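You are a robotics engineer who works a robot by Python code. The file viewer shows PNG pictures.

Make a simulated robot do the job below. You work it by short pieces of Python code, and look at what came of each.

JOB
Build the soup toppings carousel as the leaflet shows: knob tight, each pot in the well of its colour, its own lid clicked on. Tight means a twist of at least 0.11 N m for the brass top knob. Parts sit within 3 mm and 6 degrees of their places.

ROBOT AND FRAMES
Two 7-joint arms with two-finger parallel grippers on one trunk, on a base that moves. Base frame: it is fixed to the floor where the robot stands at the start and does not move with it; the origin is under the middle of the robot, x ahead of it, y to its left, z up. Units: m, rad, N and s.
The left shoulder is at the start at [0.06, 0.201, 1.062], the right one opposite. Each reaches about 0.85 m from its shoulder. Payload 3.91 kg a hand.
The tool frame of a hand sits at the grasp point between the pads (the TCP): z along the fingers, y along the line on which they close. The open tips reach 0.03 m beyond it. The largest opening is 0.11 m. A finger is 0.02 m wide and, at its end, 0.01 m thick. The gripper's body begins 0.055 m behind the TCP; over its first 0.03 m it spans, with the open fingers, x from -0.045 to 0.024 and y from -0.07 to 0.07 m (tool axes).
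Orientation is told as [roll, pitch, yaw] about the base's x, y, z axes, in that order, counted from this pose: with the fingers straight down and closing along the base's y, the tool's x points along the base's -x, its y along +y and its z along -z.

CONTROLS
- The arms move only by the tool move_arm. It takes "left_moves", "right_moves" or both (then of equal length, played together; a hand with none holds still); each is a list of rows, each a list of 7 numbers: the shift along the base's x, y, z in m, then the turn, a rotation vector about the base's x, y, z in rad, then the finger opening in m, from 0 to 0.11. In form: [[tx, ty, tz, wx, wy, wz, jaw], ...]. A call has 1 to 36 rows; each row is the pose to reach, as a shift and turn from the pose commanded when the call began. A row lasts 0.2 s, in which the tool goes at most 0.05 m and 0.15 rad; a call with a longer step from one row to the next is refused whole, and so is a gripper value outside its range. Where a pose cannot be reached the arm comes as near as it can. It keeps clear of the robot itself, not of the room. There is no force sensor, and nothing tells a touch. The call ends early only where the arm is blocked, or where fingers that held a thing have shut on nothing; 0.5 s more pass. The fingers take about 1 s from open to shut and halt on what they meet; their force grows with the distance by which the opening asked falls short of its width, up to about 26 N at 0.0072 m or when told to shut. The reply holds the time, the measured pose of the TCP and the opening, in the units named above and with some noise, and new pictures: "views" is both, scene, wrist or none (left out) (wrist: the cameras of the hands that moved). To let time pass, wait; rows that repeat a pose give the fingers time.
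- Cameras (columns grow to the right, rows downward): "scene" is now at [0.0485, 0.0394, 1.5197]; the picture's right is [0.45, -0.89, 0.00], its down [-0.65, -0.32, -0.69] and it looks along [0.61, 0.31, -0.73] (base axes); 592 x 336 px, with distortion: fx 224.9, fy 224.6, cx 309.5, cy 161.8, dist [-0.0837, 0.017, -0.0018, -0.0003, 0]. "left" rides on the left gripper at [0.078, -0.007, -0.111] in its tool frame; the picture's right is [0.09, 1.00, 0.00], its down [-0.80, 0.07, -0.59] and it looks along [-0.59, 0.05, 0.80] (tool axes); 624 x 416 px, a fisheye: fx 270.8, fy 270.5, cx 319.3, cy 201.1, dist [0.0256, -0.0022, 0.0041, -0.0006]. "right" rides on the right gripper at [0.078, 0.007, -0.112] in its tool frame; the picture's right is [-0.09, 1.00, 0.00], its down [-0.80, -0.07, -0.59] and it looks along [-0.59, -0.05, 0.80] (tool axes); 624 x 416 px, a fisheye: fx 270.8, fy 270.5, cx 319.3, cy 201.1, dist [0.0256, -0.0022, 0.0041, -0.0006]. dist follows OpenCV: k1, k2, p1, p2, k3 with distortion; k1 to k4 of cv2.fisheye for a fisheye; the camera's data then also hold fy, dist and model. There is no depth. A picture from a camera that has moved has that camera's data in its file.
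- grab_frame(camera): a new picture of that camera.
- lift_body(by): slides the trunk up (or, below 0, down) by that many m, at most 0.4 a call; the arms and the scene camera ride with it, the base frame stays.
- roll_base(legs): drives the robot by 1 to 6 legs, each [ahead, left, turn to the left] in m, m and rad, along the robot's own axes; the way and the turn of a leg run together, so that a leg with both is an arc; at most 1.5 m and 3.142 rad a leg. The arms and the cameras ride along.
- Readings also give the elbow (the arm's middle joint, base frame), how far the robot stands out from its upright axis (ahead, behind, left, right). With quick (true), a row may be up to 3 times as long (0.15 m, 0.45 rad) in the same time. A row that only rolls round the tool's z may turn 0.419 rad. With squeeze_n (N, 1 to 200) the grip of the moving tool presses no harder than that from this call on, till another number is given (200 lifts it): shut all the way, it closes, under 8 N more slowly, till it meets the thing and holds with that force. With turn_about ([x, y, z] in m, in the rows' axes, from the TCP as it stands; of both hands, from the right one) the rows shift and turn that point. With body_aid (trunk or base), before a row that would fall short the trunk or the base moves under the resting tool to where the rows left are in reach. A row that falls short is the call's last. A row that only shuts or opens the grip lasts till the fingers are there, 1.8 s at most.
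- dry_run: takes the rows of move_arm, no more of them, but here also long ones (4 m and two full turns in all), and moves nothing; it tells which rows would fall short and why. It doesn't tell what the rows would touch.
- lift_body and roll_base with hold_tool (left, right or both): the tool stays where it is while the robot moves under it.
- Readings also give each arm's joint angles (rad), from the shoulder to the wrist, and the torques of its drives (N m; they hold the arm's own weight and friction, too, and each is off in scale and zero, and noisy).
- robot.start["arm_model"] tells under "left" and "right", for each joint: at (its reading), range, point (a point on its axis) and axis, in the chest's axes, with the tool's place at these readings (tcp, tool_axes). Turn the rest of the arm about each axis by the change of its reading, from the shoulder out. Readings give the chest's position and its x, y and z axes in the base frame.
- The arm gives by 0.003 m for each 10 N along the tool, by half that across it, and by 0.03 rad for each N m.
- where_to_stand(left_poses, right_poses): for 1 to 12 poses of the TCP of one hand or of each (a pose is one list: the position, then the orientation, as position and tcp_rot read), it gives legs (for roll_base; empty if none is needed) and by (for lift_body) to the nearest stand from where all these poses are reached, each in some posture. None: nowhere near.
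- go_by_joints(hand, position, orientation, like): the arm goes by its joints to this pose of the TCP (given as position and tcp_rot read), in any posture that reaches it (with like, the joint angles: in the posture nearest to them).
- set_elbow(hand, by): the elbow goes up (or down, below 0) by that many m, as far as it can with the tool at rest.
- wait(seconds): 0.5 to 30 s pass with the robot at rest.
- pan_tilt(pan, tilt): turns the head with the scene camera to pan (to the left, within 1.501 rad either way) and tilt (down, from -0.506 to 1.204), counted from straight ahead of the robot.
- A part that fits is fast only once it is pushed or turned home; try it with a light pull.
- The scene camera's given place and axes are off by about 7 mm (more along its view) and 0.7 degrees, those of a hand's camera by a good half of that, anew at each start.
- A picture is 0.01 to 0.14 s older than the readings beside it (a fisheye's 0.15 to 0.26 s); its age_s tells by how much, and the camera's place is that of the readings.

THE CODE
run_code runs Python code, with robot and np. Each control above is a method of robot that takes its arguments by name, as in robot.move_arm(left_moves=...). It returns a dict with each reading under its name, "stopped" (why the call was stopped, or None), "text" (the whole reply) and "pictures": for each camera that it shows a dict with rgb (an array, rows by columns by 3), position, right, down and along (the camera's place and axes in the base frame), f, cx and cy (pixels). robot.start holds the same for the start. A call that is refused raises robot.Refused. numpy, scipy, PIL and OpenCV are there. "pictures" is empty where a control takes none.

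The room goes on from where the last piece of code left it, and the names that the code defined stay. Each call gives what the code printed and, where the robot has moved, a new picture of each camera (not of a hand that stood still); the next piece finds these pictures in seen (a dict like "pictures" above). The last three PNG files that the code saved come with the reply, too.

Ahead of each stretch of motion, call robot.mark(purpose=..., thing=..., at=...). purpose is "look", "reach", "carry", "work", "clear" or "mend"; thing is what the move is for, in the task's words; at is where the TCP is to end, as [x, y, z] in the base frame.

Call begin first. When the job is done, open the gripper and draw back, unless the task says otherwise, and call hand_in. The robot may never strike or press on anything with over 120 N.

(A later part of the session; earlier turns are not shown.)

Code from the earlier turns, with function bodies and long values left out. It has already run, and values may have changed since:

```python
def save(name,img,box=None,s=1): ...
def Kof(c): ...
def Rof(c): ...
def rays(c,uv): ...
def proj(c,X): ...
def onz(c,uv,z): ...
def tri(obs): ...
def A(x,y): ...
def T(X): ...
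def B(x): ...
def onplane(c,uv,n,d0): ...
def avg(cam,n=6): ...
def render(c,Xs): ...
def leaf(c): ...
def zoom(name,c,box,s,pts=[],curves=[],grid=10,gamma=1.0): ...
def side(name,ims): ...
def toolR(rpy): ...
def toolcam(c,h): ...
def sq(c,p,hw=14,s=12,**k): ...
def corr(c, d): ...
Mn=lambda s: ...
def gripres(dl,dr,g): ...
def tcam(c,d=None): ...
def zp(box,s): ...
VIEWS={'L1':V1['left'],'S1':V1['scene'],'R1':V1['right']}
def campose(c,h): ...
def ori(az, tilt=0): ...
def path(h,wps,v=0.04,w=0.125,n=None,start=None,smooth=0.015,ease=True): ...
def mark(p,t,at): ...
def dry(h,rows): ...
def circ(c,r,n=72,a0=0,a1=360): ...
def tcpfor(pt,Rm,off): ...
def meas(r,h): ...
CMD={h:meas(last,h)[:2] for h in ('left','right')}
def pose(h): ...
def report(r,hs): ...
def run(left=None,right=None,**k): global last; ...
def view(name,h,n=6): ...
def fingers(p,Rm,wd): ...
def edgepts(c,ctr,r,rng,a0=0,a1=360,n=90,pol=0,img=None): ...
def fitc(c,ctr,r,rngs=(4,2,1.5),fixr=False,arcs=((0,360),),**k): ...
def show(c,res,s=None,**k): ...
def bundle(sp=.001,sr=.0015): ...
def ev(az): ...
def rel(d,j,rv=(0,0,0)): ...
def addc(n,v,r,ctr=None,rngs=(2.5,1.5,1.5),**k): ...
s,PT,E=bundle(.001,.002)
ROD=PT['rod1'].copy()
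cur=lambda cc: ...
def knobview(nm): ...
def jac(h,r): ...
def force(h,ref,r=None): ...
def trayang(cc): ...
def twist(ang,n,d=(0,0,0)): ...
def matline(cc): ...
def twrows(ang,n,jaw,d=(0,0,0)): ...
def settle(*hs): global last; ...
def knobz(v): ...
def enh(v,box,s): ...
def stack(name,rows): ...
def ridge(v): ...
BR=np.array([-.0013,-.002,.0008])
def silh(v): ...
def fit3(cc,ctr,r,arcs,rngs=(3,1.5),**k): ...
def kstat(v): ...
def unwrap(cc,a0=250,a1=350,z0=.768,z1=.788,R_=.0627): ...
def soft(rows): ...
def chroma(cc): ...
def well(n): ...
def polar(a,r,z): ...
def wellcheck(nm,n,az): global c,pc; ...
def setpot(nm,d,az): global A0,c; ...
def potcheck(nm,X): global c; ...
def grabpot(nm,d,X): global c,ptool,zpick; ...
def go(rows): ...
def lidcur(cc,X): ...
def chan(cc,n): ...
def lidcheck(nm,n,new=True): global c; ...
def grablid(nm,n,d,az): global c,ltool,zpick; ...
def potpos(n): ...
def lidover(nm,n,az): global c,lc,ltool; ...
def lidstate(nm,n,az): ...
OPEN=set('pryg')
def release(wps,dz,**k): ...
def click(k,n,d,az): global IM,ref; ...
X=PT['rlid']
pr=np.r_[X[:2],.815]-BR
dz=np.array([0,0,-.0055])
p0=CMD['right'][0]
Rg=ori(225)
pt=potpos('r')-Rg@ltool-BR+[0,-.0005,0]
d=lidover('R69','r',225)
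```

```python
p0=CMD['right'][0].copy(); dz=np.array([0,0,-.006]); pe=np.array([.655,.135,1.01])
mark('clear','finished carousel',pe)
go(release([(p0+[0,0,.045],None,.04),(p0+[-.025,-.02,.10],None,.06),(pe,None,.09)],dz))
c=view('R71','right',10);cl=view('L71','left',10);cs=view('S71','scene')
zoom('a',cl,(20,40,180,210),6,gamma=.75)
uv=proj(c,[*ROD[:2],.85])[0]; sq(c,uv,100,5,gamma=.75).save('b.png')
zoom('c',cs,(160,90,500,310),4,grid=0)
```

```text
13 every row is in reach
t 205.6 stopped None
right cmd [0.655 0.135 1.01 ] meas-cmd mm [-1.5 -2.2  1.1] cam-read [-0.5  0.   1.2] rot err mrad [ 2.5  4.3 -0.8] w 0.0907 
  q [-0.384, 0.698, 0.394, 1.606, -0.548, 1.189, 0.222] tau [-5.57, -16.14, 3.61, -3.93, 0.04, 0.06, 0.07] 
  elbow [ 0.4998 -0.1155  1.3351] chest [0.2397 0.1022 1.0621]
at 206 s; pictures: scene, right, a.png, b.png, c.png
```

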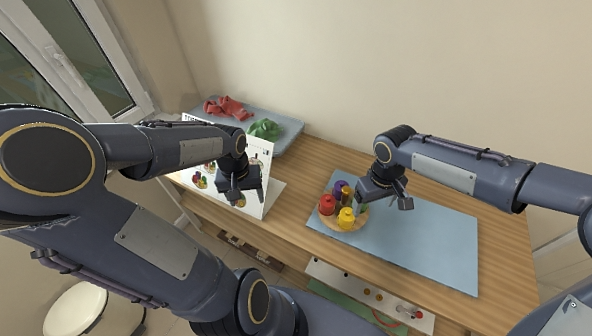

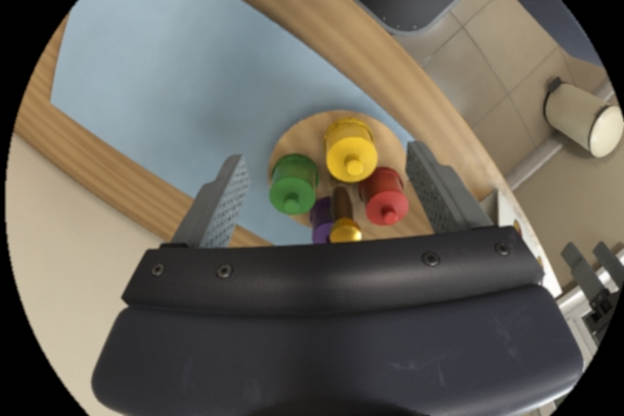

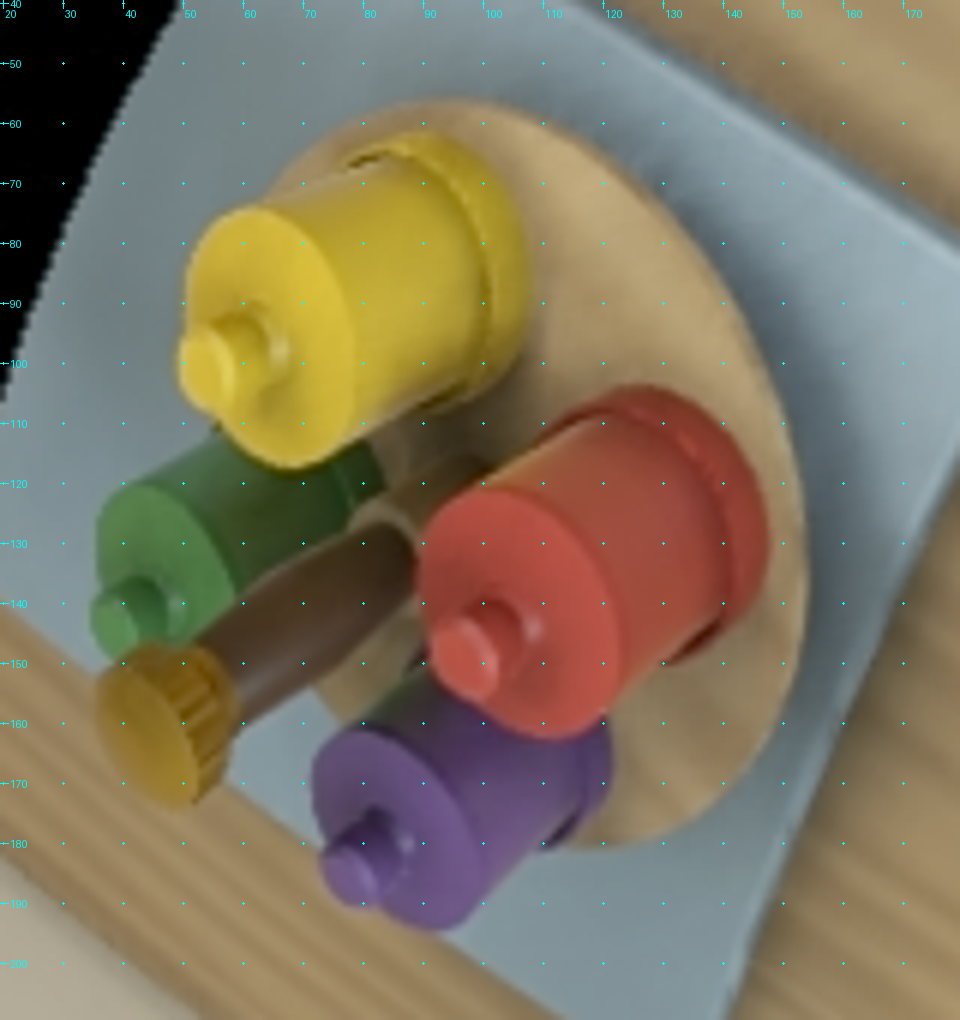

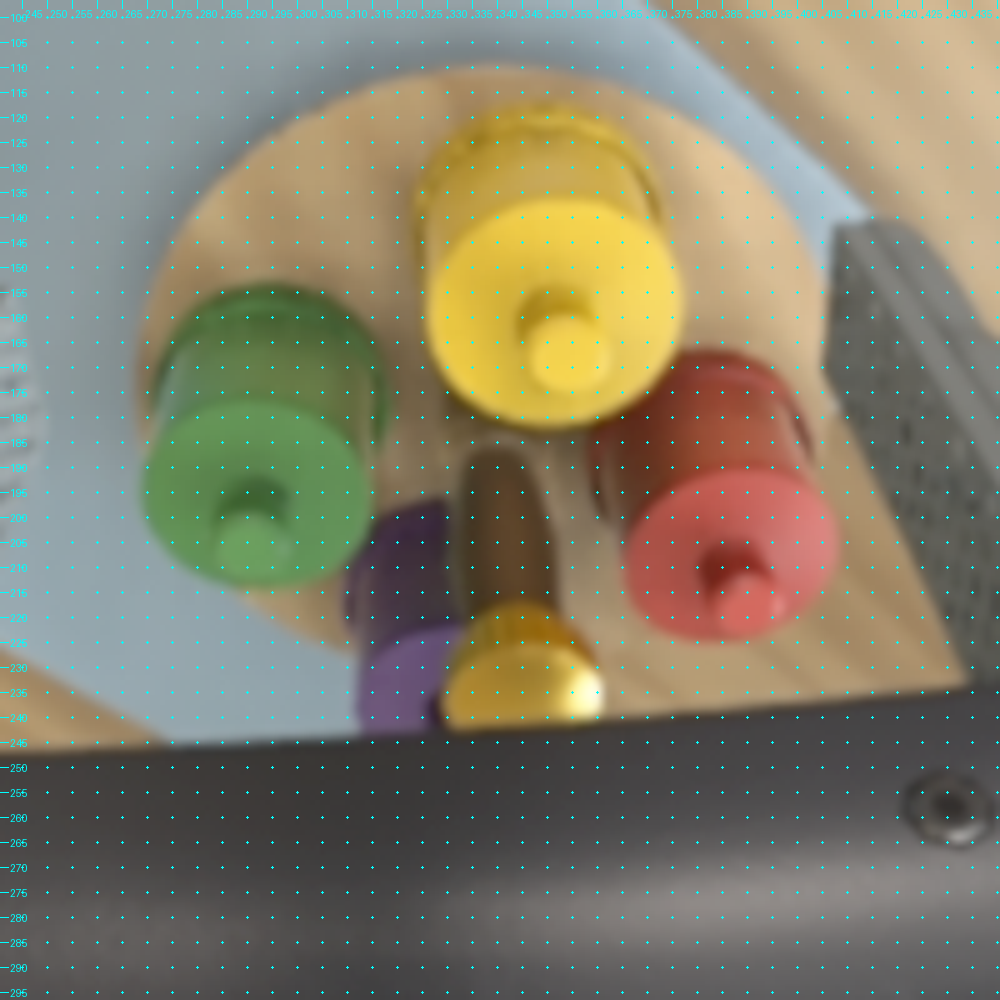

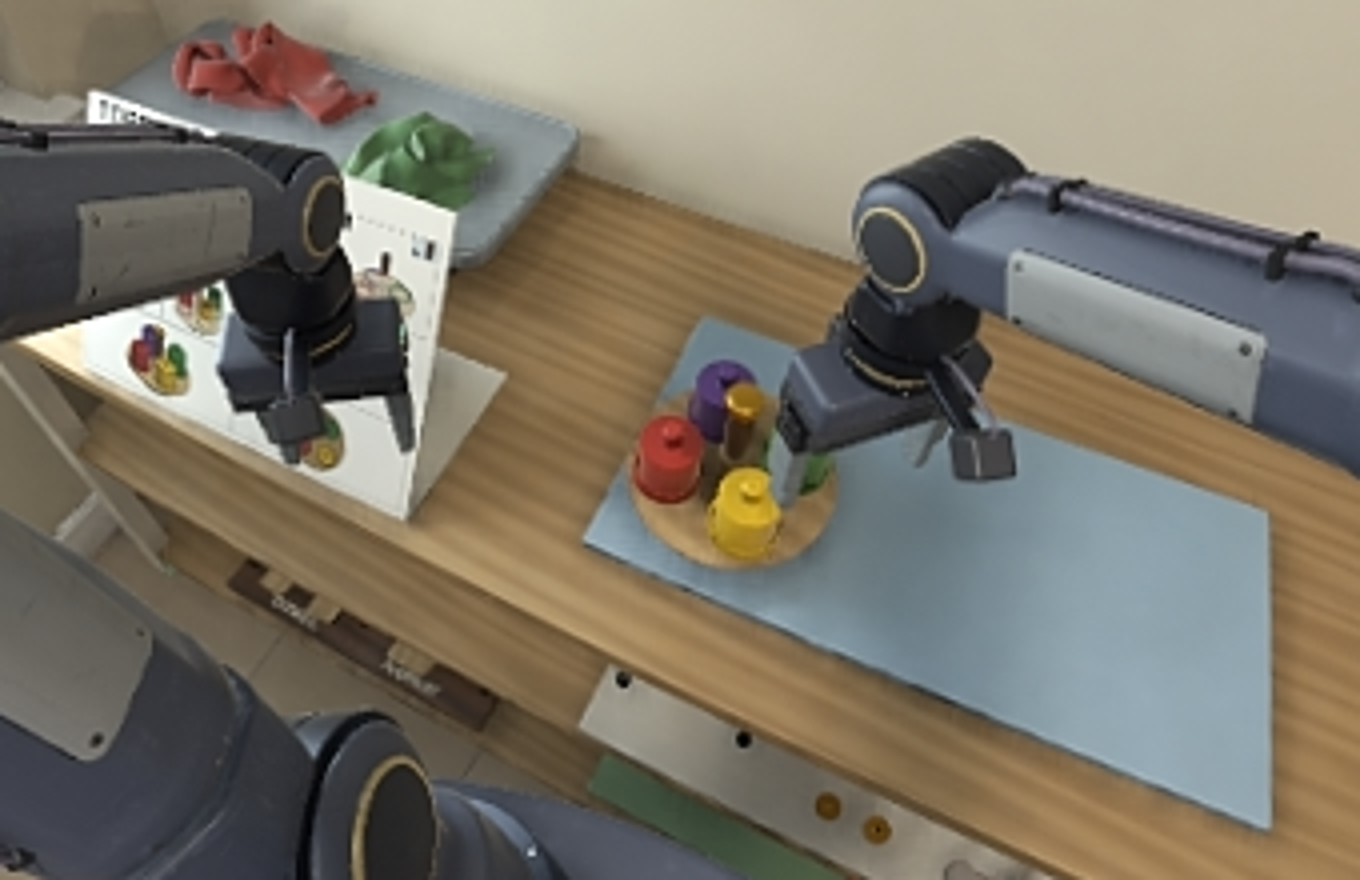

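```python
l2=zp((20,40),6); r2=zp((int(uv[0])-100,int(uv[1])-100),5)
tops={'y':(l2(203,370),r2(570,360)),'g':(l2(115,624),r2(251,549)),'r':(l2(465,661),r2(749,609))}
rt=fitc(c,[*ROD[:2],.807],.095,arcs=((150,300),),fixr=True);print('tray',rt[:3])
for n,(a,b) in tops.items():
    X,e=tri([(cl,a),(c,b)]); dd=X-rt[0]; print(n,X,'r',round(np.hypot(*dd[:2]),4),'az',round(np.degrees(np.arctan2(dd[1],dd[0]))%360,1),e)
c69=tcam(VIEWS['R69']);X,e=tri([(cl,l2(347,875)),(c69,(232.5,207.5))]);dd=X-rt[0];print('p',X,round(np.hypot(*dd[:2]),4),round(np.degrees(np.arctan2(dd[1],dd[0]))%360,1),e)
side('a',[zoom(None,VIEWS[v],(44,56,114,126),6,gamma=.7) for v in ('L65','L66a','L66b','L71')])
```

```text
tray (array([0.7309, 0.2271, 0.807 ]), 0.095, np.float64(0.19216318150227998))
y [0.6805 0.1977 0.8793] r 0.0584 az 210.2 [array([-0.1,  0.5]), array([ 0.2, -0.6])]
g [0.7601 0.1771 0.8781] r 0.0579 az 300.3 [array([-0.3,  1. ]), array([ 0.3, -1.1])]
r [0.7013 0.2775 0.8784] r 0.0584 az 120.5 [array([-0.1,  0.3]), array([ 0.1, -0.3])]
p [0.78   0.2563 0.8777] 0.0571 30.8 [array([-0. ,  0.2]), array([ 0. , -0.3])]
at 206 s; pictures: a.png
```

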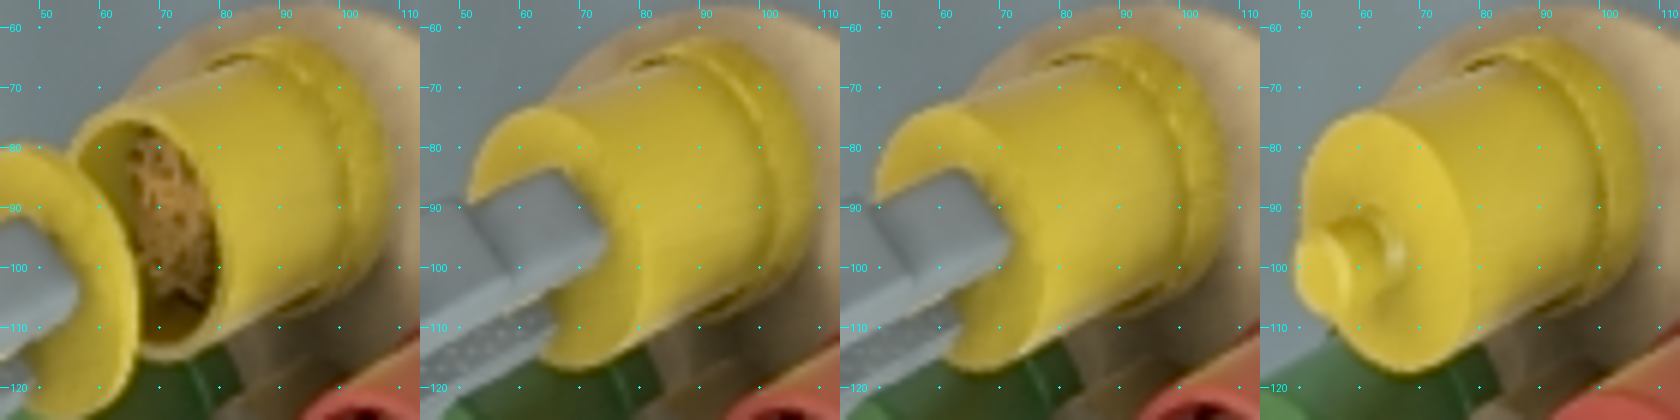

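Request:
hand_in()

```text
Handed in.
```

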